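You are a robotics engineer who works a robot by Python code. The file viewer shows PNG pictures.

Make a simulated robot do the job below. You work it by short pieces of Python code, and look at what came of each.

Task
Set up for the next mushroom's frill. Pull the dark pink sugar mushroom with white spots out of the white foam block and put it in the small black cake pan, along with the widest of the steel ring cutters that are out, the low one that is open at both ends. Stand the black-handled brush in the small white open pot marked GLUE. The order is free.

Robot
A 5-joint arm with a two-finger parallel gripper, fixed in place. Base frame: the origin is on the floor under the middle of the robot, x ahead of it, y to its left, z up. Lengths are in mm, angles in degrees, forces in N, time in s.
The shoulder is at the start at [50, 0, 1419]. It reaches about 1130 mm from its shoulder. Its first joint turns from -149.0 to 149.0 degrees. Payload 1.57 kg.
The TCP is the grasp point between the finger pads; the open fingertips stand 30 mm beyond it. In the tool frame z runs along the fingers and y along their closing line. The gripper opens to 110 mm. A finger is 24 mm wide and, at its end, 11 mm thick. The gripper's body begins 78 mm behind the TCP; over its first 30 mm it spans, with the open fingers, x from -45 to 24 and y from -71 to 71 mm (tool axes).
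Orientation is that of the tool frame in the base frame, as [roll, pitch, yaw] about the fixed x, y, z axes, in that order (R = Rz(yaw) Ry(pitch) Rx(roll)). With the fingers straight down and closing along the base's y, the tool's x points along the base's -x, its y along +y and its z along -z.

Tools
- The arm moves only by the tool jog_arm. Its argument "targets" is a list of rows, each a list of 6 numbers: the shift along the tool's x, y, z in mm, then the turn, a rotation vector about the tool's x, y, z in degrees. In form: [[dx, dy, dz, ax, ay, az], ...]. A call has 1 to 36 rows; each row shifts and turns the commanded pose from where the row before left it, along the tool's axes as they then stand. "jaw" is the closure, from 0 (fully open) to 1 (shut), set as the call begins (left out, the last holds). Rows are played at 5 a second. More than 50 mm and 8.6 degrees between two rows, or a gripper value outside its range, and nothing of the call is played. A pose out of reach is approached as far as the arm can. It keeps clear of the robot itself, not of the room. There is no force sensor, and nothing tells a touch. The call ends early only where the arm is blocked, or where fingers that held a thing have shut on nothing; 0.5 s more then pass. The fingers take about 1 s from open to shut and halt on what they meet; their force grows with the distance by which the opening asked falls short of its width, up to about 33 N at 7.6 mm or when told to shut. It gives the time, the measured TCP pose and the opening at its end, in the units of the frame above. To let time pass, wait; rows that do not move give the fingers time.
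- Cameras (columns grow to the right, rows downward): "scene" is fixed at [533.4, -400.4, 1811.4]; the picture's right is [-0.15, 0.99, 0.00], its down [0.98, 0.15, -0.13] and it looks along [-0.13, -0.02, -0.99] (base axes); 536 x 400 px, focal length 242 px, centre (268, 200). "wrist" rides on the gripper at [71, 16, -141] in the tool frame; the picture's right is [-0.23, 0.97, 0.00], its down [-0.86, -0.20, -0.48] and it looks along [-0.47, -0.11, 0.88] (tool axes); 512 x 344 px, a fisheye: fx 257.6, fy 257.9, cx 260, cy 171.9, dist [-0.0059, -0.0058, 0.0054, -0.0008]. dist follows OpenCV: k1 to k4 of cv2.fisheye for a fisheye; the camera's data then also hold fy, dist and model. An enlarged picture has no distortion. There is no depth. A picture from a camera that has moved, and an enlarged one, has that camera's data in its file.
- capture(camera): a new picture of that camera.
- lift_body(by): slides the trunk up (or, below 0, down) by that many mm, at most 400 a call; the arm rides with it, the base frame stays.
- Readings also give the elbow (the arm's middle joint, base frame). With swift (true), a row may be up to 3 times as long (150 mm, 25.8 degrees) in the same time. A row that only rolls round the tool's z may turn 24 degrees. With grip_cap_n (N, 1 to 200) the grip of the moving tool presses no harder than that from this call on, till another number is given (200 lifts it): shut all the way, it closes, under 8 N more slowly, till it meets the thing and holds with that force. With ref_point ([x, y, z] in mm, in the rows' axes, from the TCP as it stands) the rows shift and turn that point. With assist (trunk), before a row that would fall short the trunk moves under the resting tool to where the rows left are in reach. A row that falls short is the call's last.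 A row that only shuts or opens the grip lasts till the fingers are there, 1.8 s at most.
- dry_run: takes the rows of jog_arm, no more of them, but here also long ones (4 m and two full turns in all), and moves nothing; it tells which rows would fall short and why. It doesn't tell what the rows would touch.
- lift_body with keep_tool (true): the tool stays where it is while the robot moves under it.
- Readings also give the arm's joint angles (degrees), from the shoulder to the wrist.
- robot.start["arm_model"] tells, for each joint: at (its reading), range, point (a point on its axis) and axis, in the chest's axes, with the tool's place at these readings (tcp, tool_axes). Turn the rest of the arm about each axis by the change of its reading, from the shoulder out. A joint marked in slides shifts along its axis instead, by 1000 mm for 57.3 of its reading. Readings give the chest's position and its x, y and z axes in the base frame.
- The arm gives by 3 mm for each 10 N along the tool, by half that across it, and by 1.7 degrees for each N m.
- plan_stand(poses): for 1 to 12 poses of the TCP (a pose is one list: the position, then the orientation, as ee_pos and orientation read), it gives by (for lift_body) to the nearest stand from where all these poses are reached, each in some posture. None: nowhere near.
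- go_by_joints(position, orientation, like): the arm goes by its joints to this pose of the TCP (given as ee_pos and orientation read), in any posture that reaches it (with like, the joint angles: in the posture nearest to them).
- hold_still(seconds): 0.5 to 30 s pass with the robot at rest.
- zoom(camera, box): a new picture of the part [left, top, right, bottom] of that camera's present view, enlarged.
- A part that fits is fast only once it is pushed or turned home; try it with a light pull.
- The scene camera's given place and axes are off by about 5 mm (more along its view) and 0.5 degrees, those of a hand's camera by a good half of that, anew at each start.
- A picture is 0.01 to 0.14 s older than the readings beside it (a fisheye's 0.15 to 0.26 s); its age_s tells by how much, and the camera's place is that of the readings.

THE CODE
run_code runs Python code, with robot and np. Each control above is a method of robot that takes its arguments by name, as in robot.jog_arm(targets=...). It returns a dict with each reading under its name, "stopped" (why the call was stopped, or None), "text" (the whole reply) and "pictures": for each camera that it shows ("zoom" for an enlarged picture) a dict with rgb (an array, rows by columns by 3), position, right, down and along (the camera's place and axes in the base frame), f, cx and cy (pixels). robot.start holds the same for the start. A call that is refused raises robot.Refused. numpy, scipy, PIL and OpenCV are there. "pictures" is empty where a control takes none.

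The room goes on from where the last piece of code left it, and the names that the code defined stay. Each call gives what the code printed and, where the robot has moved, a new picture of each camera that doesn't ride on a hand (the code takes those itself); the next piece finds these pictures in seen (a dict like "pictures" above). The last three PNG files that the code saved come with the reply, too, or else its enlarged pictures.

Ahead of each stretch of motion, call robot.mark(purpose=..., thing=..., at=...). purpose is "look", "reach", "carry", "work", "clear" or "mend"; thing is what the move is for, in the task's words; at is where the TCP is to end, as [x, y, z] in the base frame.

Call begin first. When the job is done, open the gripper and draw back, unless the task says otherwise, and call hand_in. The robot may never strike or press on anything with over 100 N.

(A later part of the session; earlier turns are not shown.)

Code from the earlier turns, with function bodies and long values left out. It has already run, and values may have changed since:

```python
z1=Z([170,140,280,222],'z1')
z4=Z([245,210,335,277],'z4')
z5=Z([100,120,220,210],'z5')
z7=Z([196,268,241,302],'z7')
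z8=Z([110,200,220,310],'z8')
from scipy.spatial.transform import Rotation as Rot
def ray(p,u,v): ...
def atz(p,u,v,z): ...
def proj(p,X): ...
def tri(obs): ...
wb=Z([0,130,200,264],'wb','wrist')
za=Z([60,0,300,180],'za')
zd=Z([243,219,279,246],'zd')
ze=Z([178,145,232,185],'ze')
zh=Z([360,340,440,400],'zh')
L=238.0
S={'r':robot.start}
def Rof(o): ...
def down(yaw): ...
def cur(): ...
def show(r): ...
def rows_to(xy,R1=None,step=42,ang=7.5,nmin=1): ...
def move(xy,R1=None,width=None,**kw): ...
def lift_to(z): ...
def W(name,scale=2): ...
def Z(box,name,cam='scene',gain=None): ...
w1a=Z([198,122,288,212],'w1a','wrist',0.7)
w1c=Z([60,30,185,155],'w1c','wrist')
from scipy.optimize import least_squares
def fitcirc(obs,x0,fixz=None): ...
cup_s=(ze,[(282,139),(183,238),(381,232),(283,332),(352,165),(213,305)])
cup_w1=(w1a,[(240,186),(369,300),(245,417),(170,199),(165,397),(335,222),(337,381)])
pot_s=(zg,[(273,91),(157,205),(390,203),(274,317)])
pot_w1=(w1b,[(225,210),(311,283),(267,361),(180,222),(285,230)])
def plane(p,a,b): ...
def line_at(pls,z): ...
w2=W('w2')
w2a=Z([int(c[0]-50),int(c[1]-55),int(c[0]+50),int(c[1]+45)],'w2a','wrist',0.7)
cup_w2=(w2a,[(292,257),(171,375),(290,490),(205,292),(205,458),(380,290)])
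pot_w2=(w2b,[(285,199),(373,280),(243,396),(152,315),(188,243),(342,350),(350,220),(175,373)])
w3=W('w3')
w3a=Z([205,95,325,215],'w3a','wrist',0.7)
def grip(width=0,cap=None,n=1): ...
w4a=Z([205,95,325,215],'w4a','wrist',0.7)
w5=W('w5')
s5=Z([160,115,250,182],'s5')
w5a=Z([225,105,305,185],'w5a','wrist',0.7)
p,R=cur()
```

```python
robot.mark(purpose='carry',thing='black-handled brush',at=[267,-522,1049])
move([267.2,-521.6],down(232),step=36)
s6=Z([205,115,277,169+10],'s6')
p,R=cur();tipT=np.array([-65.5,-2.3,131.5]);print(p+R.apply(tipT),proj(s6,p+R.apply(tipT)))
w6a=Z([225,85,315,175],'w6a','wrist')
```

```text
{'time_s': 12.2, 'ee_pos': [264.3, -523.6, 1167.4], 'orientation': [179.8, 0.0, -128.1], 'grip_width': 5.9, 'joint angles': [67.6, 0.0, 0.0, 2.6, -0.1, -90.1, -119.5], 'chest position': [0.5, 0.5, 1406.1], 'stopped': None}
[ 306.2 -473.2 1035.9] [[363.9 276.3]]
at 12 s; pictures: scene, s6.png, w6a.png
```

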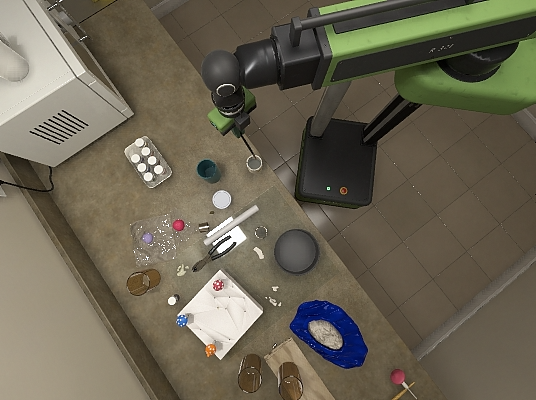

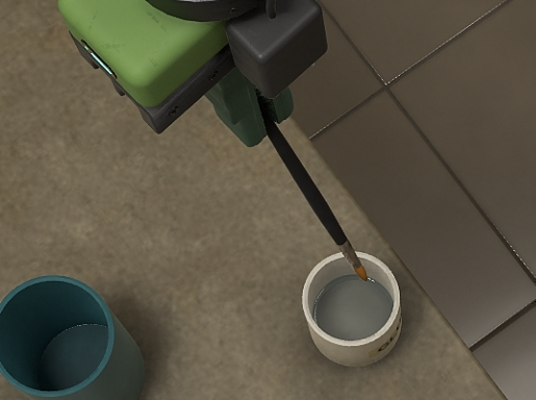

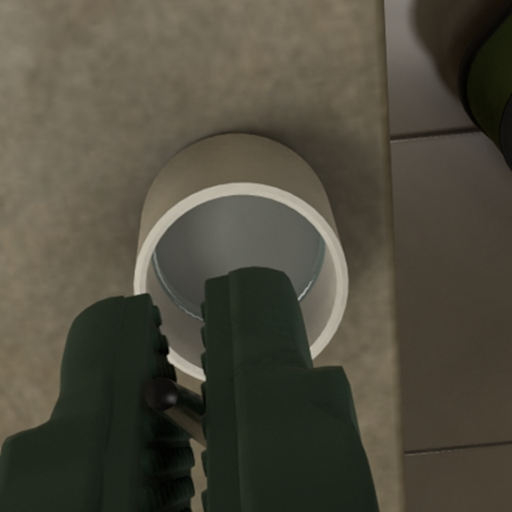

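```python
print(fitcirc([(w6a,[(240,183),(134,285),(348,283),(165,212),(318,212),(170,358),(325,345)]),pot_w2,pot_w1],[297,-484,960,28]))
lift_to(1049)
s7=Z([222,132,276,177],'s7')
w7a=Z([225,105,325,205],'w7a','wrist')
```

```text
(array([ 301.2, -481.2,  962.2,   27.9]), array([ 0.4, -0.2,  0.7,  0.5,  0.8, -1. ,  0.3,  0.5, -0.3,  0. ,  0.4,
       -0.1, -0.3,  0.6,  0.4, -0.6, -0.7,  0.7, -0.8, -1.2]))
{'time_s': 14.0, 'ee_pos': [264.3, -522.0, 1047.9], 'orientation': [179.9, 0.0, -128.1], 'grip_width': 5.9, 'joint angles': [67.6, 0.0, 0.0, 2.6, -0.1, -90.1, -119.5], 'chest position': [-0.4, -0.9, 1286.5], 'stopped': None}
at 14 s; pictures: scene, s7.png, w7a.png
```

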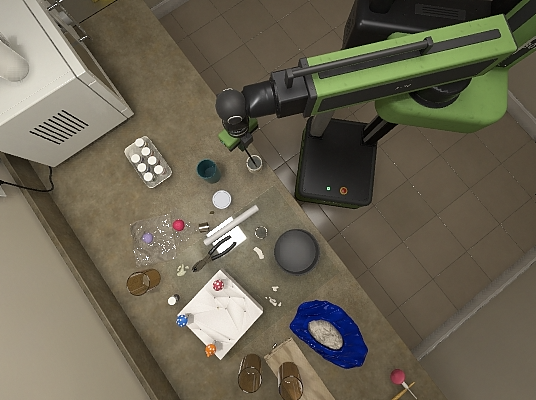

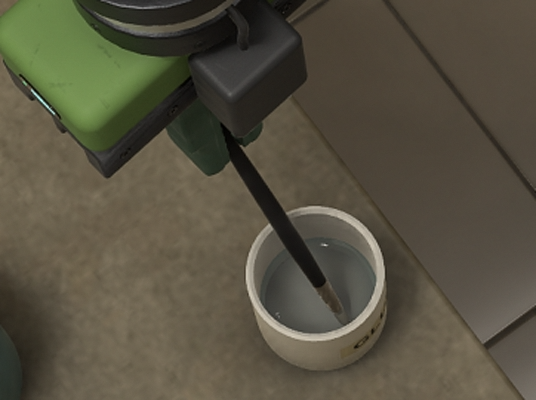

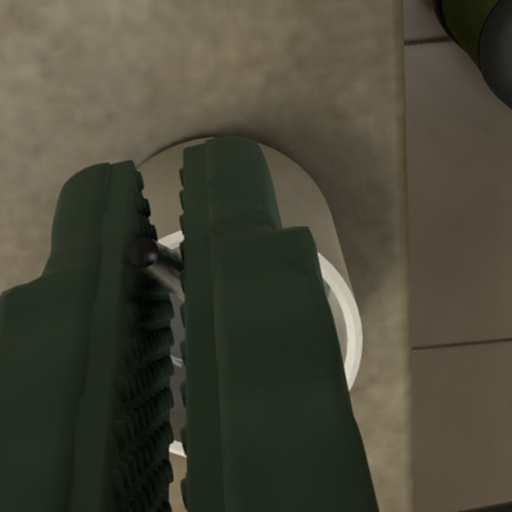

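```python
robot.mark(purpose='clear',thing='black-handled brush',at=[264,-522,1048])
grip(70)
s8=Z([222,132,276,177],'s8')
w8=W('w8')
w8a=Z([215,85,325,195],'w8a','wrist')
```

```text
{'time_s': 15.0, 'ee_pos': [263.8, -522.0, 1047.9], 'orientation': [179.9, 0.0, -128.1], 'grip_width': 70.0, 'joint angles': [67.6, 0.0, 0.0, 2.6, -0.1, -90.1, -119.6], 'chest position': [-0.4, -0.9, 1286.5], 'stopped': None}
at 15 s; pictures: scene, s8.png, w8.png, w8a.png
```

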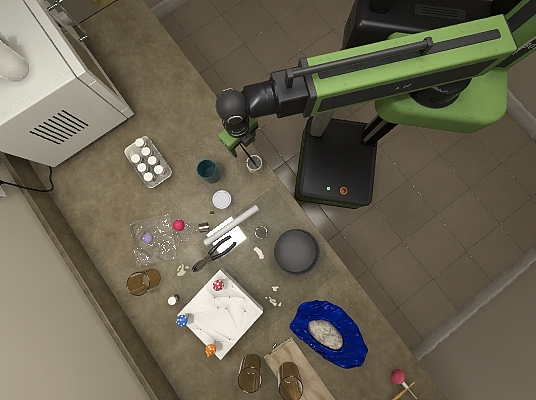

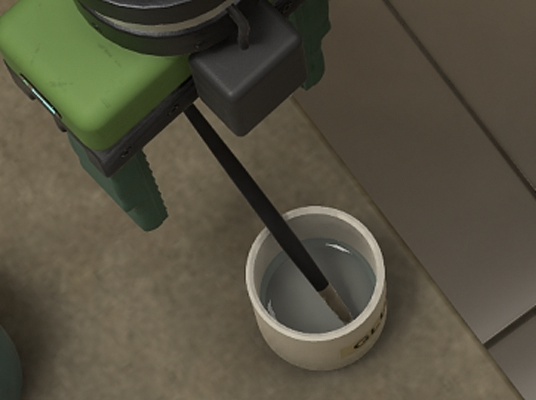

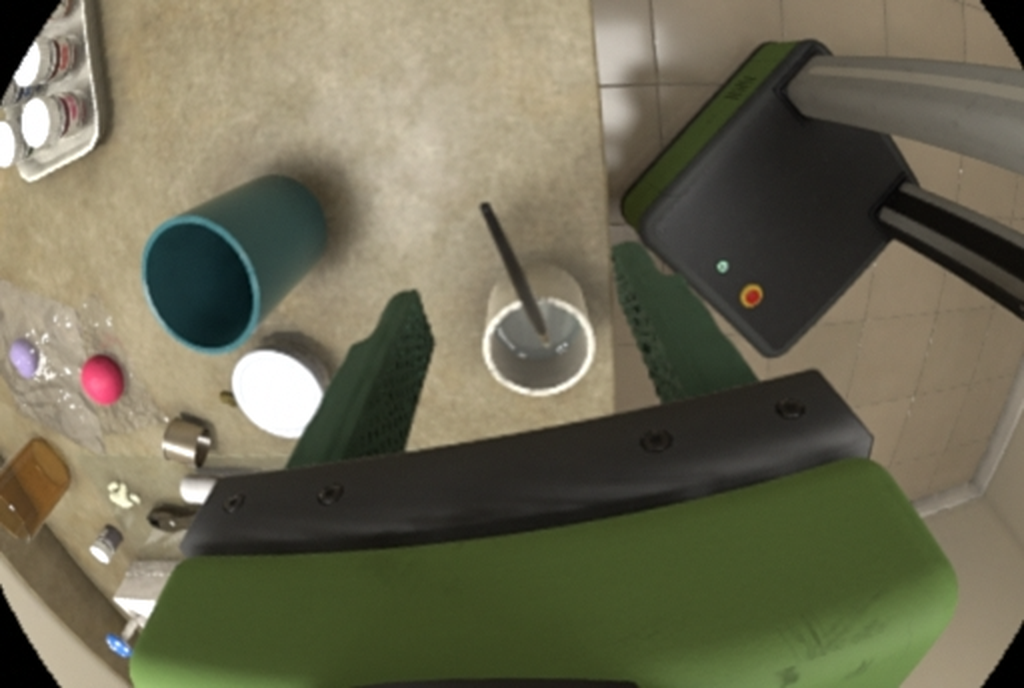

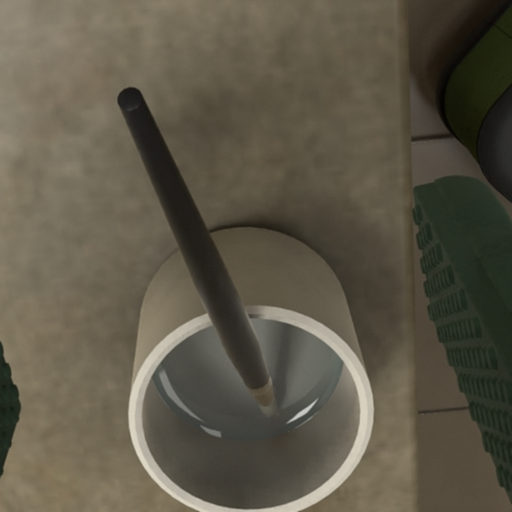

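```python
robot.mark(purpose='reach',thing='widest steel ring cutter',at=[542,-424,950])
move([541.6,-424.3],down(232))
w9=W('w9')
def ZW(X,h,name,gain=None):
    w=robot.capture(camera='wrist')['pictures']['wrist']
    c=proj(w,X)[0]
    b=[int(max(0,c[0]-h)),int(max(0,c[1]-h)),int(min(512,c[0]+h)),int(min(344,c[1]+h))]
    return Z(b,name,'wrist',gain)
w9a=ZW([541.6,-424.3,925],40,'w9a')
w9b=ZW([727,-537,990],45,'w9b')
```

```text
{'time_s': 17.5, 'ee_pos': [541.4, -423.9, 1048.9], 'orientation': [-180.0, -0.1, -127.7], 'grip_width': 70.0, 'joint angles': [40.8, 0.0, 0.0, 7.4, -0.1, -90.0, -93.2], 'chest position': [-0.4, -0.9, 1286.5], 'stopped': None}
at 18 s; pictures: scene, w9.png, w9a.png, w9b.png
```

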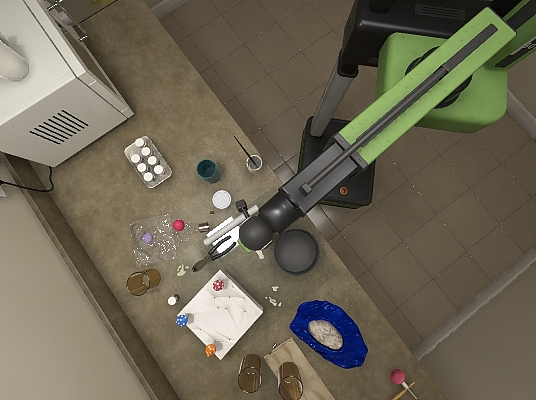

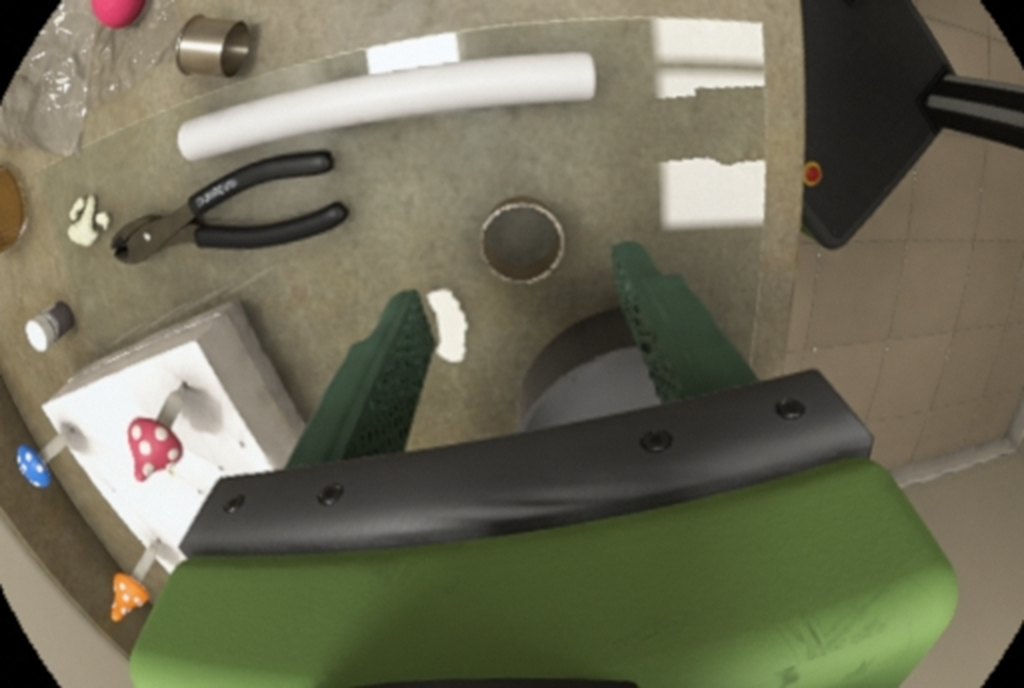

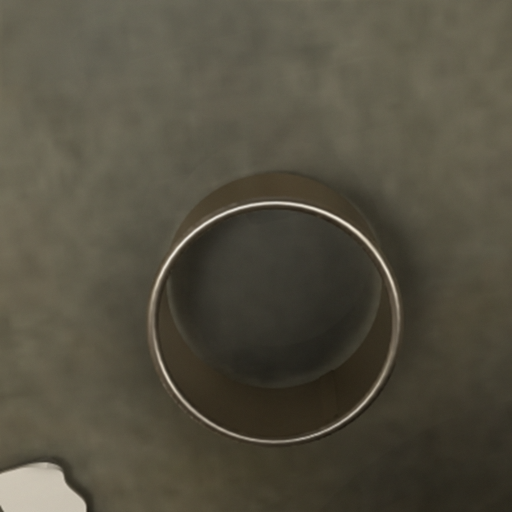

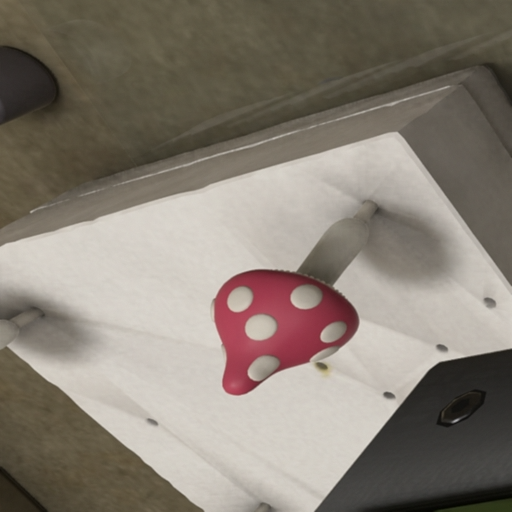

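```python
ring_s=(zd,[(270,111),(182,200),(359,201),(270,291)])
ring_w=(w9a,[(275,201),(148,322),(403,318),(275,446),(186,236),(365,236)])
print('ring top',*fitcirc([ring_s,ring_w],[541,-424,940,22]))
for z in (910,913,916,919): print('ring bottom',z,*fitcirc([(w9a,[(275,171),(167,282),(382,282),(275,388),(200,357),(350,357)])],[541,-424,915,22],fixz=z))
print('scrap',tri([(w9,430/2,293/2),(z4,51,235)]),tri([(w9,450/2,325/2),(z4,85,256)]))
print('mush tip',tri([(w9b,235,385),(z7,261,246)]))
print('spot',tri([(w9b,261,327),(z7,259,186)]),tri([(w9b,240,299),(z7,230,172)]),tri([(w9b,306,296),(z7,285,151)]),tri([(w9b,334,332),(z7,318,191)]))
print('hole',tri([(w9b,371,206),(z7,277,140)]))
print('other holes',tri([(w9b,489,302),(z7,437,225)]),tri([(w9b,442,348),(z7,400,344)]))
print('foam corner',tri([(w9b,397,132),(z7,286,21)]))
pan_s=(z4,[(310,112),(173,252),(448,250),(312,392),(213,153),(408,348)])
pan_w=(w9,[(525/2,395/2),(545/2,348/2),(580/2,320/2),(612/2,308/2)])
print('pan rim',*fitcirc([pan_s,pan_w],[590,-290,960,80]))
print('pan floor',*fitcirc([(z4,[(303,122),(421,245),(300,368),(385,160),(385,332)])],[590,-290,918,75],fixz=918))
w9c=Z([250,140,390,225],'w9c','wrist',0.7)
```

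```text
ring top [ 540.9 -422.2  956.2   20.4] [ 0.1  1.8 -0.7  1.4 -0.4 -1.4  0.7 -0.8 -1.   0.3]
ring bottom 910 [ 544.7 -417.6  919.4   20.2] [ 0.2 -0.2 -0.3  0.3 -0.1  0. ]
ring bottom 913 [ 544.  -418.2  915.    19.9] [ 0.2 -0.2 -0.3  0.3 -0.1  0. ]
ring bottom 916 [ 543.4 -418.8  915.3   19.7] [ 0.2 -0.2 -0.3  0.3 -0.1  0. ]
ring bottom 919 [ 542.7 -419.3  915.    19.5] [ 0.2 -0.2 -0.3  0.3 -0.1  0. ]
scrap (array([ 604.5, -439.9,  921.3]), [2.6886603543130754, 2.6886603543132277]) (array([ 614. , -418.2,  920.7]), [2.0957574483228814, 2.0957574483228885])
mush tip (array([ 729.9, -523.5, 1040.9]), [2.858477996928075, 2.858477996928272])
spot (array([ 717.4, -527.8, 1031.3]), [3.2301557979301068, 3.230155797929991]) (array([ 716.1, -536.8, 1027.3]), [3.2327790207935525, 3.23277902079342]) (array([ 709.4, -524.1, 1023. ]), [3.0715564073454655, 3.0715564073454713]) (array([ 718.1, -513.4, 1023.2]), [3.1558136317714958, 3.1558136317714633])
hole (array([ 717. , -533.9,  977.2]), [3.3667190314162894, 3.3667190314161886])
other holes (array([ 732.7, -485.6,  977.2]), [3.020186034646865, 3.0201860346467626]) (array([ 766.1, -490.4,  976.7]), [3.165704043611461, 3.1657040436113553])
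foam corner (array([ 684.8, -537.6,  975.4]), [3.104093465532741, 3.1040934655326806])
pan rim [ 589.  -285.4  929.6   81.6] [-0.9  2.5 -0.5  2.6  0.2 -0.6 -6.  -0.1  1.5  1.3]
pan floor [ 588.7 -292.2  918.    73.4] [ 0.1  0.5  0.1 -0.3 -0.4]
at 18 s; pictures: w9c.png
```

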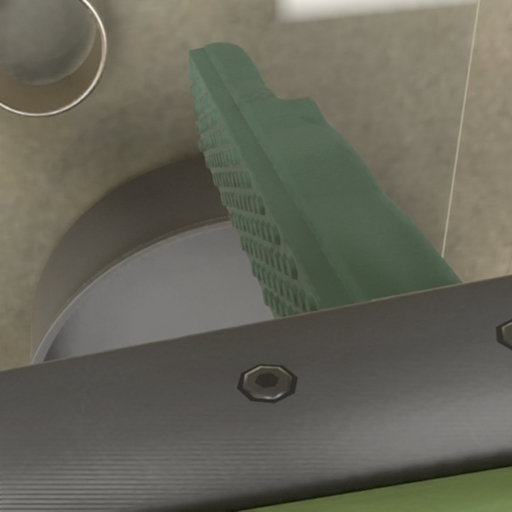

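```python
pan_w=(w9c,[(32,362),(70,301),(130,252),(190,225),(228,216)])
panb_w=(w9c,[(198,154),(130,178),(75,222),(42,275)])
ringb_w=(w9a,[(275,171),(167,282),(382,282),(275,388),(200,357),(350,357)])
PT={'top':[(w2a,211,236),(ze,97,79),(w3a,223,258)],
'scrap':[(w9,450/2,325/2),(z4,85,256)],
'mtip':[(w9b,235,385),(z7,261,246)],
'sp1':[(w9b,261,327),(z7,259,186)],'sp2':[(w9b,240,299),(z7,230,172)],'sp3':[(w9b,306,296),(z7,285,151)],'sp4':[(w9b,334,332),(z7,318,191)],
'hole':[(w9b,371,206),(z7,277,140)],'h1':[(w9b,489,302),(z7,437,225)],'h2':[(w9b,442,348),(z7,400,344)],'fc':[(w9b,397,132),(z7,286,21)],
'ball':[(z8,317,92),(w2,333/2,346/2),(w3,281/2,428/2),(w5,329/2,352/2),(w8,102/2,380/2)],
'lid':[(z1,252.5,290),(w2,529/2,350.5/2),(w1a,298,478)],
'mw':[(wb,365,253),(za,166,254)],'mw2':[(wb,184,452),(za,47,162)],
'bottle':[(z8,293,367),(w9,38/2,334/2),(w8,101/2,552/2)],
}
caps=[((232,195),(177,100)),((282,273),(205,140)),((219,300),(159,171)),((327,345),(233,180)),((266,369),(188,212)),((368,408),(262,220)),((309,431),(216,252))]
for i,(a,b) in enumerate(caps): PT['cap%d'%i]=[(w1c,*a),(z5,*b)]
CI={'cup':([cup_s,cup_w1,cup_w2,(w3a,[(171,360),(215,275),(310,221),(205,450),(300,497)])],[355,-637,1010,33.7]),
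'pot':([pot_s,pot_w1,pot_w2,(w6a,[(240,183),(134,285),(348,283),(165,212),(318,212),(170,358),(325,345)]),(w8a,[(255,305),(128,410),(375,412),(165,337),(340,337),(170,490),(335,490)])],[301,-484,967,27.8]),
'ring':([ring_s,ring_w],[541,-422,945,21.5]),
'pan':([pan_s,pan_w],[590,-290,965,80])}
def key(p): return tuple(np.round(p['position'],0))
def isscene(p): return p['position'][2]>1800
CAL={'s':np.zeros(6),'w':np.zeros(6)}
def cor(p,cal=None):
    cal=cal or CAL
    x=cal['s'] if isscene(p) else cal['w']+cal.get(key(p),0)
    M=np.stack([p['right'],p['down'],p['along']],1)
    M2=M@Rot.from_rotvec(np.radians(x[3:])).as_matrix()
    q=dict(p);q['position']=p['position']+M@x[:3];q['right'],q['down'],q['along']=M2.T;return q
def BA():
    global CAL
    ks=sorted({key(o[0]) for v in PT.values() for o in v if not isscene(o[0])}|{key(o[0]) for v in CI.values() for o in v[0] if not isscene(o[0])})
    x0=np.r_[np.zeros(12+6*len(ks)),np.concatenate([tri(v)[0] for v in PT.values()]),np.concatenate([v[1] for v in CI.values()])]
    def loc(p,u,v):
        M=np.stack([p['right'],p['down'],p['along']],1);o,d=ray(p,u,v)
        return ('s' if isscene(p) else key(p)),o,M,np.linalg.solve(M,d)
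    P=[[loc(*o) for o in v] for v in PT.values()]
    C=[[loc(p,*uv) for p,pts in v[0] for uv in pts] for v in CI.values()]
    def un(x):
        cal={'s':x[:6],'w':x[6:12]};cal.update({k:x[12+6*i:18+6*i] for i,k in enumerate(ks)})
        n=12+6*len(ks);return cal,x[n:n+3*len(PT)].reshape(-1,3),x[n+3*len(PT):].reshape(-1,4)
    def res(x):
        cal,X,Cc=un(x)
        T={k:(cal['s'] if k=='s' else cal['w']+cal[k]) for k in ['s']+ks}
        T={k:(v[:3],Rot.from_rotvec(np.radians(v[3:])).as_matrix()) for k,v in T.items()}
        r=[cal['s']/[4,4,7,.4,.4,.4],cal['w']/[2.2,2.2,3,.25,.25,.25]]+[cal[k]/[.6,.6,.6,.12,.12,.12] for k in ks]
        for Xi,ob in zip(X,P):
            for k,o,M,d in ob:
                o2=o+M@T[k][0];d2=M@T[k][1]@d;e=Xi-o2;r.append((e-d2*(e@d2)/(d2@d2))/0.7)
        for c,ob in zip(Cc,C):
            for k,o,M,d in ob:
                o2=o+M@T[k][0];d2=M@T[k][1]@d;q=o2+d2*(c[2]-o2[2])/d2[2];r.append([(np.linalg.norm(q[:2]-c[:2])-c[3])/0.5])
        return np.concatenate(r)
    s=least_squares(res,x0,loss='soft_l1',f_scale=2)
    CAL,X,Cc=un(s.x)
    with np.printoptions(precision=2): print('cost',s.cost,CAL['s'],CAL['w'])
    return dict(zip(PT,X)),dict(zip(CI,Cc))
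XP,XC=BA()
for k,v in {**XP,**XC}.items():print(k,v)
for z in (910,913,916,919): print('ring bottom',z,fitcirc([(cor(w9a),ringb_w[1])],[541,-424,915,22],fixz=z)[0])
for z in (910,916,922): print('pan base',z,[np.linalg.norm(atz(cor(w9c),*q,z)[:2]-XC['pan'][:2]).round(1) for q in panb_w[1]])
```

```text
cost 22.99410273302653 [-0.81 -0.07  0.31 -0.17  0.16 -0.29] [-2.82 -0.57 -0.54  0.1   0.08  0.15]
top [ 329.3 -688.9 1062.9]
scrap [ 618.3 -417.3  909.6]
mtip [ 732.6 -524.  1038.5]
sp1 [ 720.1 -528.4 1028.8]
sp2 [ 718.7 -537.3 1024.9]
sp3 [ 712.1 -524.6 1020.4]
sp4 [ 721.  -513.9 1020.4]
hole [ 720.1 -534.5  973.8]
h1 [ 736.3 -485.9  972.9]
h2 [ 769.9 -490.7  972.6]
fc [ 687.6 -538.2  972.1]
ball [ 564.4 -725.   919.1]
lid [ 447.7 -582.5  931.1]
mw [ 169.  -981.7  916.3]
mw2 [ 177.1 -990.1 1174.2]
bottle [ 821.1 -688.6  940.5]
cap0 [ 288.8 -911.7  956.2]
cap1 [ 318.2 -882.7  954.6]
cap2 [ 349.5 -914.2  954. ]
cap3 [ 348.  -852.3  955.5]
cap4 [ 379.5 -883.8  954.1]
cap5 [ 377.  -822.3  954.9]
cap6 [ 408.8 -853.3  955.2]
cup [ 357.5 -638.5 1002.5   34.1]
pot [ 301.1 -483.6  961.8   28.1]
ring [ 544.1 -421.2  940.8   21.3]
pan [ 590.  -288.9  967.    78.7]
ring bottom 910 [ 544.8 -420.4 2059.7   20.1]
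ring bottom 913 [ 544.2 -421.   915.1   19.9]
ring bottom 916 [ 543.6 -421.5  923.9   19.7]
ring bottom 919 [ 542.9 -422.1  923.9   19.5]
pan base 910 [np.float64(73.0), np.float64(73.3), np.float64(73.4), np.float64(74.1)]
pan base 916 [np.float64(75.9), np.float64(76.1), np.float64(75.6), np.float64(75.3)]
pan base 922 [np.float64(78.8), np.float64(79.0), np.float64(78.0), np.float64(76.7)]
at 18 s; pictures: none, as the robot has not moved
```

```python
robot.mark(purpose='reach',thing='widest steel ring cutter',at=[542,-424,950])
lift_to(950)
w10=W('w10')
w10a=ZW([544,-421,930],60,'w10a')
w10b=ZW([724,-531,995],45,'w10b')
```

```text
{'time_s': 19.1, 'ee_pos': [540.5, -424.6, 949.2], 'orientation': [-180.0, 0.1, -127.6], 'grip_width': 70.0, 'joint angles': [40.9, 0.0, 0.0, 7.4, 0.1, -90.0, -93.2], 'chest position': [-0.4, -0.1, 1188.4], 'stopped': None}
at 19 s; pictures: scene, w10.png, w10a.png, w10b.png
```

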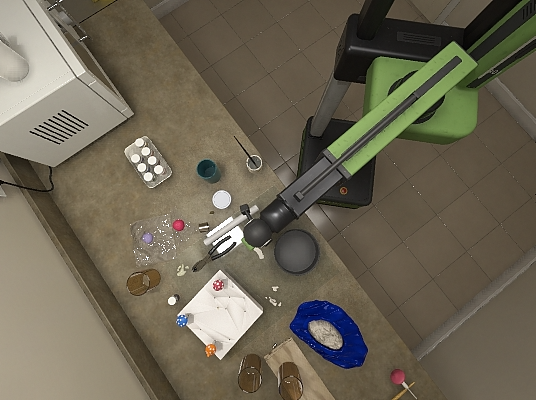

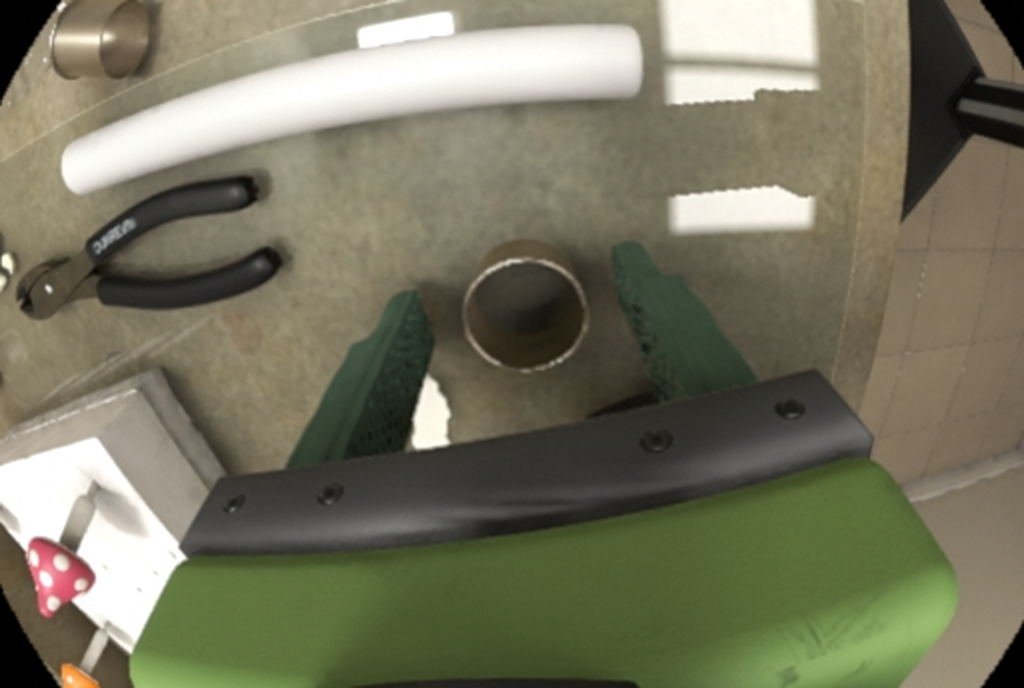

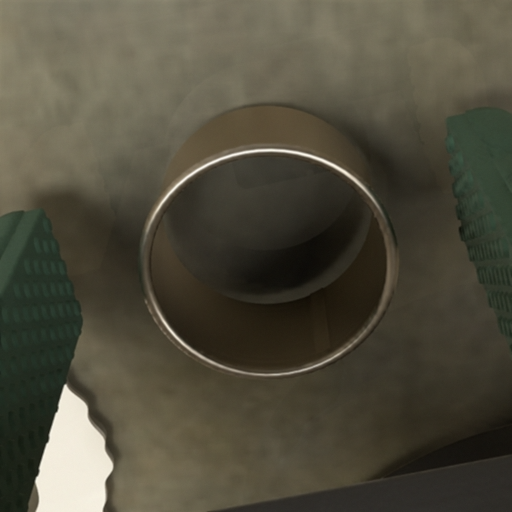

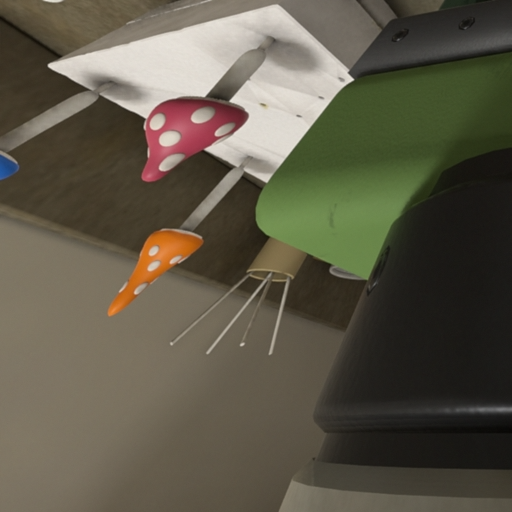

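```python
w10c=Z([8,236,62,312],'w10c','wrist')
CI['ring'][0].append((w10a,[(268,147),(139,265),(399,262),(270,378),(178,180),(362,180),(178,345),(362,343)]))
CI['ringb']=([ringb_w,(w10a,[(265,104),(268,303),(200,130),(335,130),(200,277),(340,274)])],[544,-421,913,20])
PT['mtip'].append((w10b,150,175));PT['sp1'].append((w10b,169,138));PT['sp2'].append((w10b,157,121));PT['sp3'].append((w10b,203,115));PT['sp4'].append((w10b,225,129));PT['hole'].append((w10b,272,41));PT['fc'].append((w10b,277,5))
XP,XC=BA()
for k,v in {**XP,**XC}.items():
    if not k.startswith('cap'):print(k,v)
p,R=cur();print(R.inv().apply(XC['ring'][:3]-p))
```

```text
cost 36.79959246896461 [-1.86  0.05 -0.1  -0.18  0.19 -0.24] [-3.11 -0.25 -0.11  0.26  0.02  0.12]
top [ 329.3 -689.5 1062.8]
scrap [ 619.3 -418.1  903.6]
mtip [ 733.9 -525.6 1035. ]
sp1 [ 721.4 -529.9 1025.3]
sp2 [ 720.  -538.9 1021.3]
sp3 [ 713.4 -526.  1016.8]
sp4 [ 722.4 -515.4 1016.6]
hole [ 721.2 -535.5  970.4]
h1 [ 737.7 -487.1  968.9]
h2 [ 771.5 -492.   968.5]
fc [ 688.6 -539.9  968.3]
ball [ 564.5 -726.   918.1]
lid [ 447.7 -583.3  930. ]
mw [ 168.4 -982.8  915.1]
mw2 [ 176.8 -990.7 1173.7]
bottle [ 821.9 -690.2  938.2]
cup [ 357.5 -639.2 1002.    34.1]
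pot [ 301.1 -484.2  960.9   28.1]
ring [ 544.6 -421.9  933.9   21.6]
pan [ 590.8 -288.8  962.4   79.2]
ringb [ 544.4 -421.8  907.3   20. ]
[-4.6 -1.6 15.4]
at 19 s; pictures: w10c.png
```

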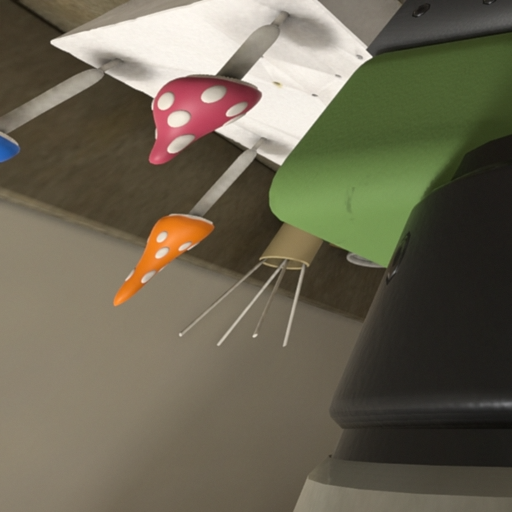

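```python
r=grip(0,10)
w11a=ZW([544,-421,930],60,'w11a')
if 36<r['grip_width']<46:
    robot.mark(purpose='carry',thing='widest steel ring cutter',at=[551,-278,952])
    lift_to(1028)
    w12=W('w12')
```

```text
{'time_s': 21.3, 'ee_pos': [540.7, -422.7, 949.7], 'orientation': [-180.0, 0.1, -127.6], 'grip_width': 42.8, 'joint angles': [40.9, 0.0, 0.0, 7.3, 0.1, -90.0, -93.3], 'chest position': [-0.5, -0.1, 1188.6], 'stopped': None}
{'time_s': 22.7, 'ee_pos': [539.9, -423.6, 1027.9], 'orientation': [-180.0, 0.1, -127.6], 'grip_width': 42.8, 'joint angles': [40.9, 0.0, 0.0, 7.4, 0.1, -90.0, -93.3], 'chest position': [0.0, -0.4, 1266.7], 'stopped': None}
at 23 s; pictures: scene, w11a.png, w12.png
```

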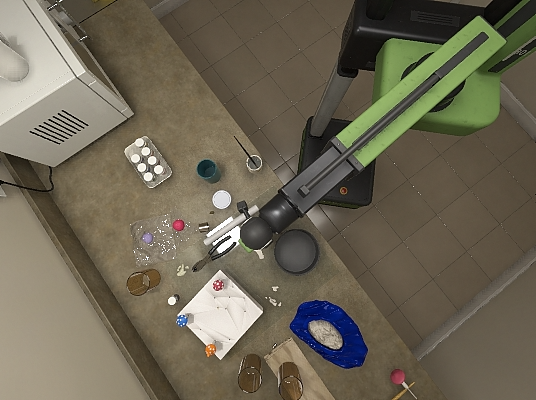

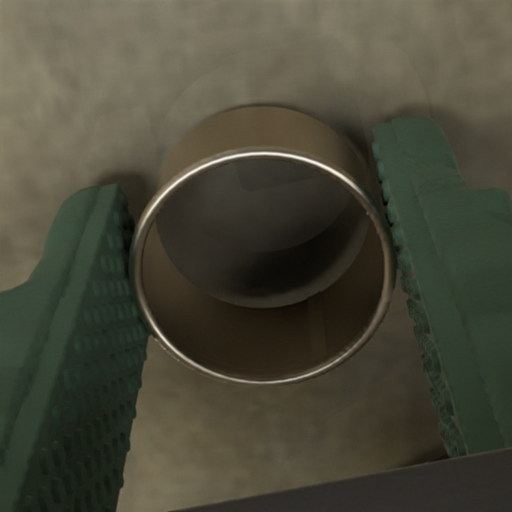

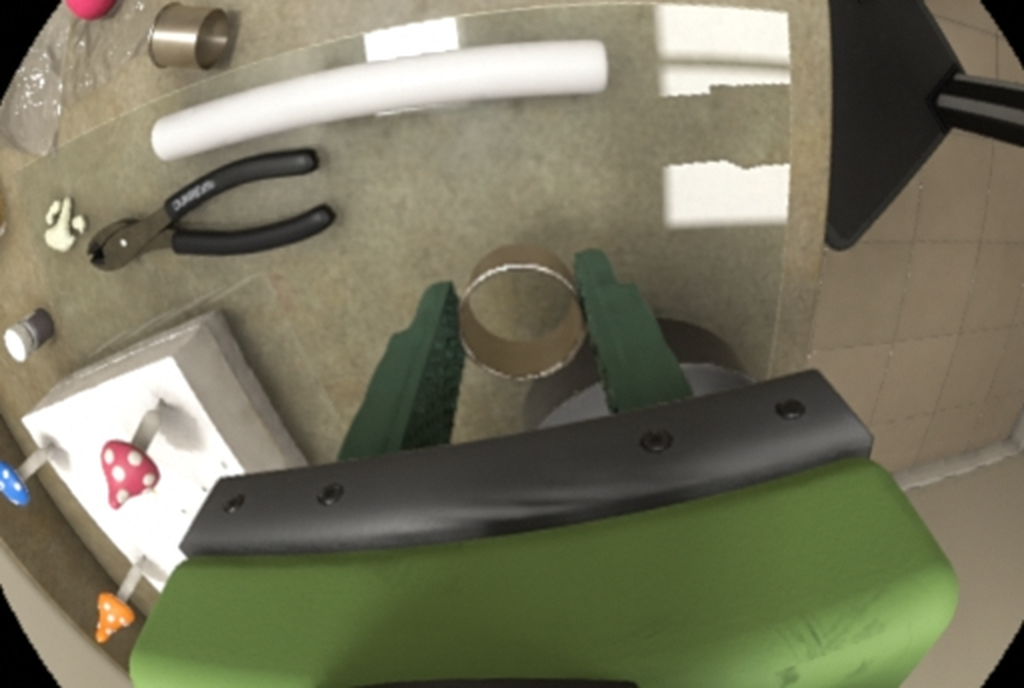

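```python
move([551,-278],down(165),ang=8.4)
w13=W('w13')
w13a=Z([165,75,365,230],'w13a','wrist',0.7)
```

```text
{'time_s': 25.3, 'ee_pos': [550.0, -278.3, 1027.2], 'orientation': [179.7, -0.1, 164.8], 'grip_width': 42.8, 'joint angles': [29.2, 0.0, 0.0, 3.1, 0.3, -90.2, -14.1], 'chest position': [0.1, -0.3, 1266.5], 'stopped': None}
at 25 s; pictures: scene, w13.png, w13a.png
```

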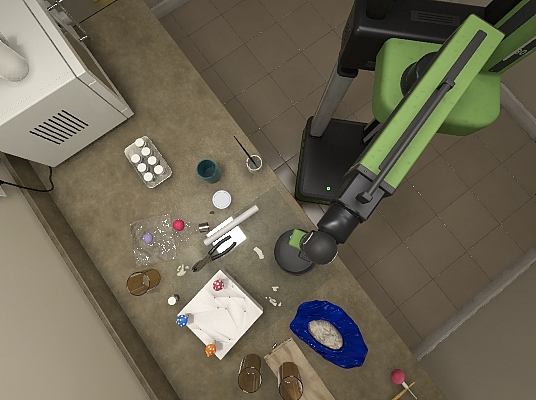

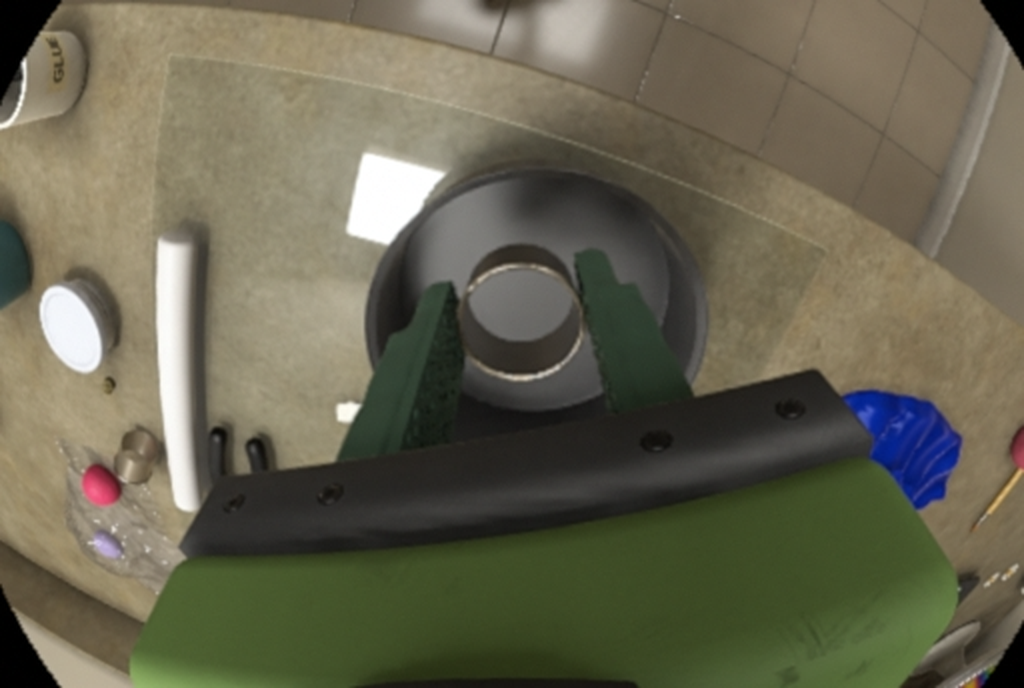

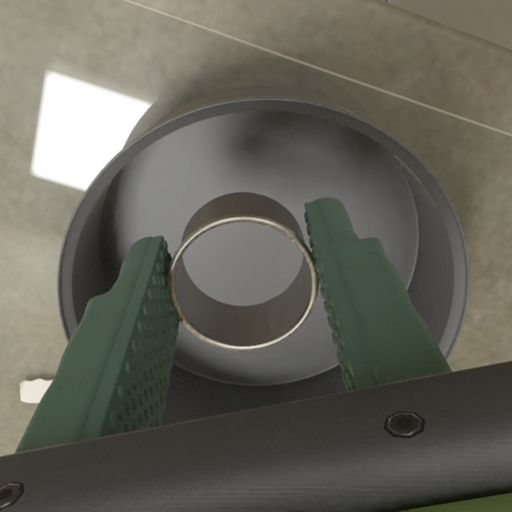

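```python
CI['pan'][0].append((w13a,[(260,97),(57,283),(469,275),(122,151),(400,143),(448,357)]))
CI['panf']=([(z4,[(303,122),(421,245),(300,368),(385,160),(385,332)]),(w13a,[(419,235),(260,385),(190,372),(330,370),(403,168)])],[590,-290,910,74])
XP,XC=BA()
for k in ('pan','panf','ringb','ring'):print(k,XC[k])
print([np.linalg.norm(atz(cor(w13a),*q,XC['pan'][2])[:2]-XC['pan'][:2]).round(1) for q in [(260,111),(72,283),(453,275)]])
print('pan floor wrist',[fitcirc([(cor(w13a),CI['panf'][0][1][1])],[590,-290,910,74],fixz=z)[0] for z in (907,910,913)])
for k in ('mtip','hole','sp1','fc'):print(k,XP[k])
```

```text
cost 45.185707911028146 [-0.96 -2.53  1.76 -0.15  0.31 -0.28] [ 0.6  -0.38 -0.47  0.22  0.06  0.22]
pan [ 586.7 -287.6  966.3   78.9]
panf [ 587.5 -287.   912.9   73.8]
ringb [ 541.1 -419.2  909.7   19.9]
ring [ 541.  -419.5  936.9   21.3]
[np.float64(74.7), np.float64(73.8), np.float64(73.1)]
pan floor wrist [array([ 589.2, -288.1,  901.9,   76. ]), array([ 588. , -287.6,  912.1,   75.1]), array([ 586.8, -287.1,  910.2,   74.3])]
mtip [ 729.7 -522.9 1036. ]
hole [ 717.  -532.7  971.8]
sp1 [ 717.2 -527.2 1026.4]
fc [ 684.5 -536.9  969.7]
at 25 s; pictures: none, as the robot has not moved
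```

```python
lift_to(953)
w14a=Z([165,75,365,230],'w14a','wrist',0.7)
```

```text
{'time_s': 26.6, 'ee_pos': [550.6, -278.2, 953.7], 'orientation': [-179.9, 0.1, 164.9], 'grip_width': 42.8, 'joint angles': [29.0, 0.0, 0.0, 3.0, -0.1, -89.9, -13.9], 'chest position': [-0.3, 0.9, 1191.7], 'stopped': None}
at 27 s; pictures: scene, w14a.png
```

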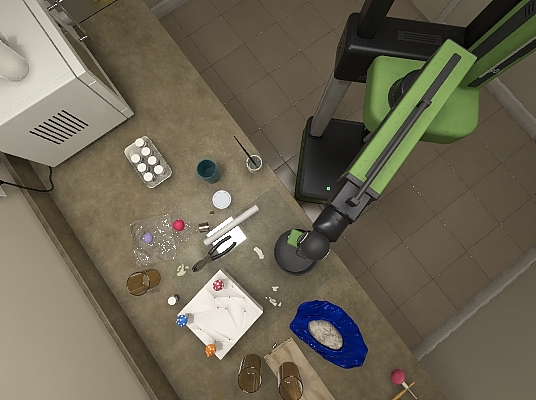

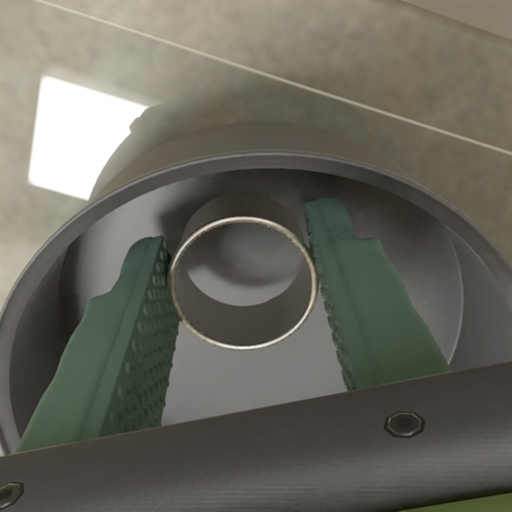

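```python
robot.mark(purpose='clear',thing='widest steel ring cutter',at=[551,-278,1015])
grip(53)
lift_to(1015)
w15=W('w15')
def ctri(obs): return tri([(cor(p),u,v) for p,u,v in obs])
capc,e=ctri([(z7,265,205),(w9b,287,312),(w10c,206,98)]);print('cap centre',capc,e)
hole,e=ctri([(z7,277,140),(w9b,371,206),(w10c,284,18)]);print('hole',hole,e)
def azt(a): a=a/np.linalg.norm(a);return np.degrees(np.arccos(a[2])).round(1),np.degrees(np.arctan2(a[1],a[0])).round(1)
print(azt(capc-hole),azt(XP['mtip']-hole))
pls=[plane(cor(w9b),(368,210),(316,275)),plane(cor(w10c),(281,21),(230,76)),plane(cor(z7),(277,140),(265,205))]
for z in (972,1010):print(line_at(pls,z))
a=(capc-hole)/np.linalg.norm(capc-hole)
print([np.degrees(np.arcsin(n@a)).round(1) for n,c in pls])
print('cap dia',133/z7['f']*((capc-z7['position'])@z7['along']))
print('lying pick',np.linalg.norm(atz(zh,321,324,912)-atz(zh,381,393,910)),'stem',np.linalg.norm(atz(zh,321,324,915)-atz(zh,283,282,920)),'cap',97/zh['f']*((atz(zh,253,245,930)-zh['position'])@zh['along']))
```

```text
{'time_s': 27.2, 'ee_pos': [550.4, -278.2, 953.9], 'orientation': [-179.9, 0.1, 164.9], 'grip_width': 52.7, 'joint angles': [29.0, 0.0, 0.0, 3.0, -0.1, -89.9, -13.9], 'chest position': [-0.3, 0.9, 1192.0], 'stopped': None}
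{'time_s': 28.4, 'ee_pos': [550.2, -278.5, 1014.4], 'orientation': [-179.9, 0.1, 164.9], 'grip_width': 52.7, 'joint angles': [29.0, 0.0, 0.0, 3.0, -0.1, -89.9, -14.0], 'chest position': [-0.6, -0.3, 1253.0], 'stopped': None}
cap centre [ 724.3 -527.1 1014.6] [0.489214078472818, 0.3188275024482851, 0.6742967479617591]
hole [ 716.5 -532.5  972.9] [0.5627768147427248, 0.7842837285113545, 1.1033828532561565]
(np.float64(12.8), np.float64(34.3)) (np.float64(14.4), np.float64(35.8))
[ 724.2 -533.4  972. ]
[ 724.3 -527.5 1010. ]
[np.float64(0.6), np.float64(-0.5), np.float64(1.3)]
cap dia 35.87950028823889
lying pick 44.4154242526973 stem 30.836806515532544 cap 48.810241598315784
at 28 s; pictures: scene, w15.png
```

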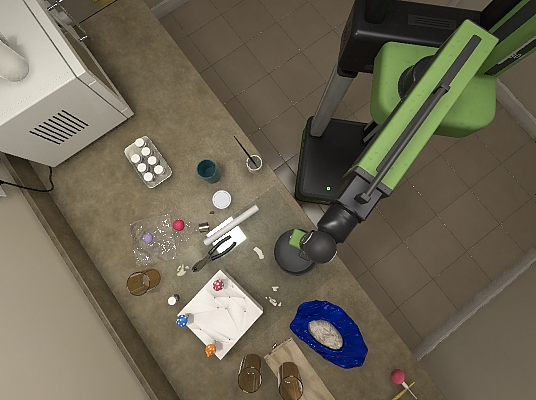

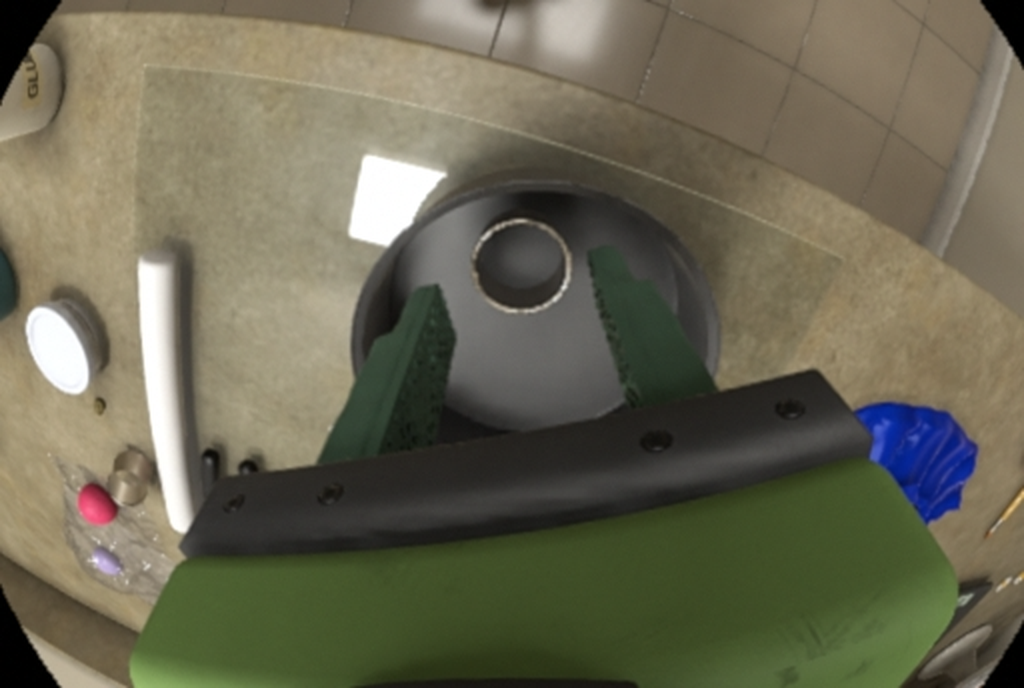

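```python
def axis(t,az): t,az=np.radians([t,az]);return np.array([np.sin(t)*np.cos(az),np.sin(t)*np.sin(az),np.cos(t)])
def graspR(a,phi,alpha):
    e0=-(np.array([0,0,1.])-a*a[2]);e0/=np.linalg.norm(e0)
    e=Rot.from_rotvec(a*np.radians(phi)).apply(e0);al=np.radians(alpha)
    z=-np.cos(al)*a+np.sin(al)*e;x=-np.sin(al)*a-np.cos(al)*e
    return Rot.from_matrix(np.stack([x,np.cross(z,x),z],1))
a=axis(13,35);Rg=graspR(a,-62,65);G=15.
tg=capc-Rg.apply([0,0,G]);print(tg,Rg.as_euler('xyz',degrees=True),'wrist',tg-Rg.apply([0,0,L]),'cam',tg+Rg.apply([71,16,-141]))
R2=graspR(a,-118,65);dz=(R2.apply([0,0,L+G])-Rg.apply([0,0,L+G]))[2];t2=capc+a*dz/a[2]-R2.apply([0,0,G])
print(dz,t2,'wrist',t2-R2.apply([0,0,L]),'cam',t2+R2.apply([71,16,-141]))
robot.mark(purpose='reach',thing='dark pink sugar mushroom with white spots',at=[float(x) for x in tg])
move(tg,Rg,width=62,ang=8.4)
w16=W('w16')
w16a=ZW([722,-529,1000],45,'w16a')
```

```text
[ 713.5 -520.  1022.2] [-158.6   57.   171.8] wrist [ 542.  -407.7 1143. ] cam [ 580.6 -433.9 1031.1]
48.43101292530905 [ 732.9 -506.5 1067.8] wrist [ 723.  -280.9 1143. ] cam [ 726.8 -349.8 1043.3]
{'time_s': 30.6, 'ee_pos': [679.8, -471.1, 1090.2], 'orientation': [-165.6, 44.8, 167.2], 'grip_width': 61.8, 'joint angles': [37.9, 0.0, 0.0, 5.4, 5.3, -43.6, -21.4], 'chest position': [-0.2, 0.4, 1253.3], 'stopped': None}
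at 31 s; pictures: scene, w16.png, w16a.png
```

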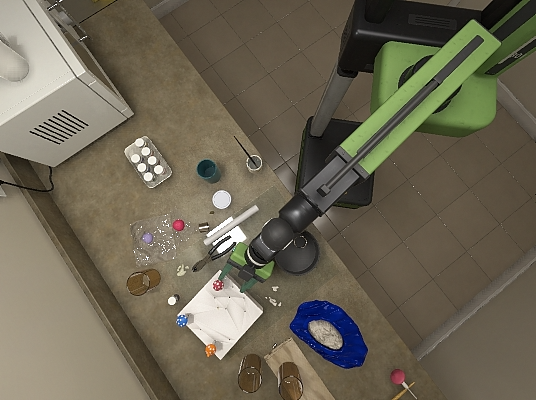

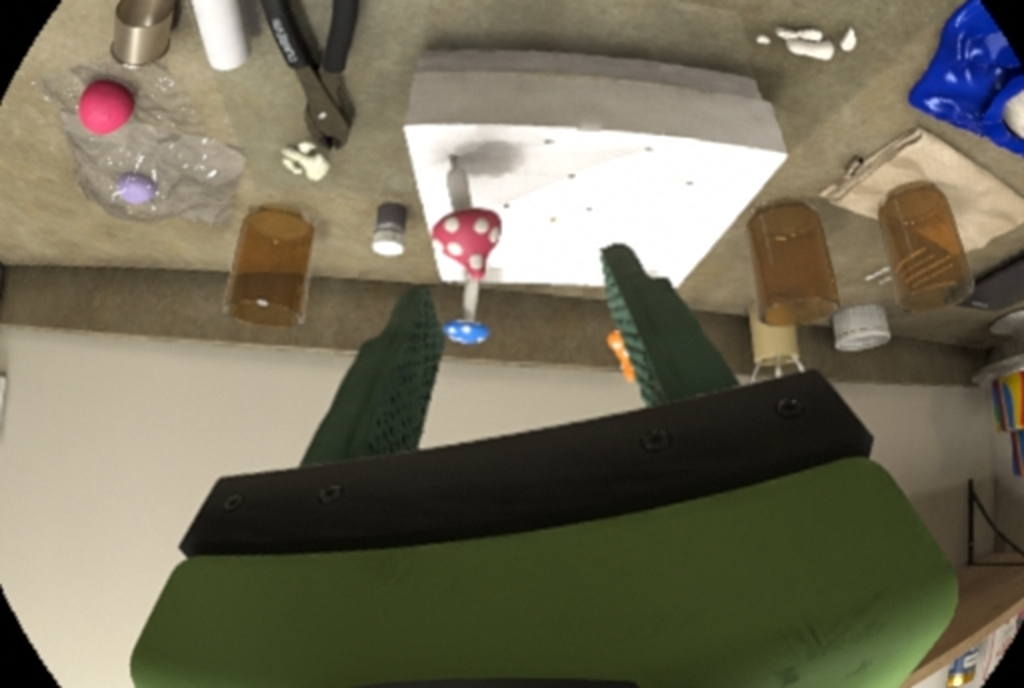

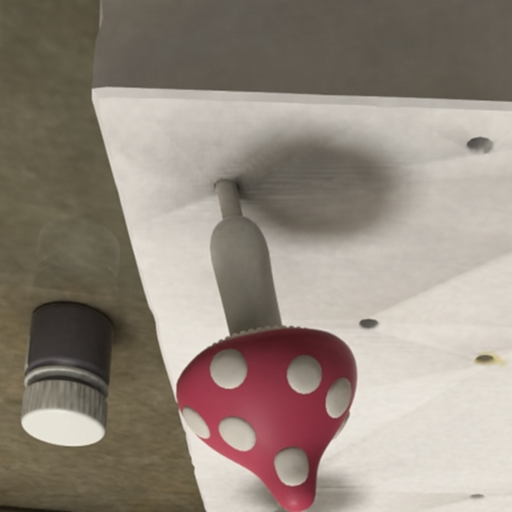

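```python
print(S['r']['text'])
PT['mtip'].append((w16a,296,499));PT['sp1'].append((w16a,238,434));PT['sp2'].append((w16a,196,424));PT['sp3'].append((w16a,228,369));PT['sp4'].append((w16a,304,374));PT['hole'].append((w16a,228,185));PT['fc'].append((w16a,93,93));PT['h1'].append((w16a,480,145));PT['h2'].append((w16a,369,323));PT['bottle'].append((w16a,64,426))
PT['capc']=[(z7,265,205),(w9b,287,312),(w10c,206,98),(w16a,267,384)]
XP,XC=BA()
for k in ('mtip','hole','capc','fc'):print(k,XP[k],np.round(ctri(PT[k])[1],1))
print(XC['pan'],XC['panf'])
print(azt(XP['capc']-XP['hole']),azt(XP['mtip']-XP['hole']))
pls=[plane(cor(w9b),(368,210),(316,275)),plane(cor(w10c),(281,21),(230,76)),plane(cor(w16a),(227,185),(256,330))]
a=XP['capc']-XP['hole'];a/=np.linalg.norm(a)
print([np.degrees(np.arcsin(n@a)).round(1) for n,c in pls])
```

```text
time_s: 30.6
ee_pos: [679.8, -471.1, 1090.2]
orientation: [-165.6, 44.8, 167.2]
grip_width: 61.8
joint angles: [37.9, 0.0, 0.0, 5.4, 5.3, -43.6, -21.4]
elbow: [454.4, -315.0, 1254.6]
out of reach, approached as far as the arm can: row 8 (row 8: the arm can't take that pose from this posture; short by 27.0 mm and 4.0 degrees)
joints allow a turn about the tool's z of: [190.0, -150.0]
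trunk travel left (down, up): [-748.0, 222.0]
chest position: [-0.2, 0.4, 1253.3]
chest axes: [[1.0, 0.0, 0.0001], [0.0, 1.0, 0.0], [-0.0001, 0.0, 1.0]]
cost 212.03139704046913 [-1.66 -3.57 -3.13 -0.09  0.35 -0.17] [ 1.92  0.38 -5.29  0.16 -0.07  0.21]
mtip [ 728.4 -523.5 1041.3] [0.4 0.4 0.5 0.3]
hole [ 715.6 -533.2  976.6] [0.8 0.8 1.2 0.7]
capc [ 723.2 -527.7 1019.3] [0.2 0.3 1.  1. ]
fc [ 682.9 -537.6  975.1] [0.4 0.2 0.3 0.1]
[ 585.7 -287.8  970.6   79. ] [ 586.5 -287.3  917.3   73.9]
(np.float64(12.4), np.float64(36.1)) (np.float64(13.9), np.float64(37.3))
[np.float64(0.6), np.float64(-0.5), np.float64(0.6)]
at 31 s; pictures: none, as the robot has not moved
```

```python
r=robot.capture(camera='wrist');print(r['text']);print(r['pictures']['wrist']['position'],w16['position'],w16a['position'],w16a['along']*100,r['pictures']['wrist']['along']*100)
w17a=ZW([722,-529,1000],45,'w17a')
rows=rows_to(tg,Rg,ang=5)
print(np.array(rows));print(robot.dry_run(targets=rows)['text'])
p,R=cur()
for dz in (-6,-4,-3,-2,-1,1,2,3,4,6):
    print(dz,robot.dry_run(targets=[[*map(float,R.inv().apply([0,0,dz])),0,0,0]])['text'][:130])
```

```text
taken
[ 550.1 -389.6 1135.9] [ 550.1 -389.6 1135.9] [ 550.1 -389.6 1135.9] [ 81.7 -51.7 -25.6] [ 81.7 -51.7 -25.6]
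[[-11.4  -7.4   2.4   0.7  -2.4   0.2]
 [-18.4 -11.7   4.3   1.   -3.8   0.3]
 [-18.6 -11.7   5.4   1.   -3.8   0.3]
 [-11.8  -7.3   4.1   0.7  -2.4   0.2]]
every row is in reach
-6 would fall short: row 1 (row 1: the arm can't take that pose from this posture; short by 7.0 mm and 0.0 degrees; no clear posture 
-4 would fall short: row 1 (row 1: the arm can't take that pose from this posture; short by 5.0 mm and 0.0 degrees; no clear posture 
-3 would fall short: row 1 (row 1: the arm can't take that pose from this posture; short by 4.0 mm and 0.0 degrees; no clear posture 
-2 every row is in reach
-1 every row is in reach
1 every row is in reach
2 every row is in reach
3 every row is in reach
4 every row is in reach
6 would fall short: row 1 (row 1: the arm can't take that pose from this posture; short by 5.0 mm and 0.0 degrees; another posture o
at 31 s; pictures: scene, w17a.png
```

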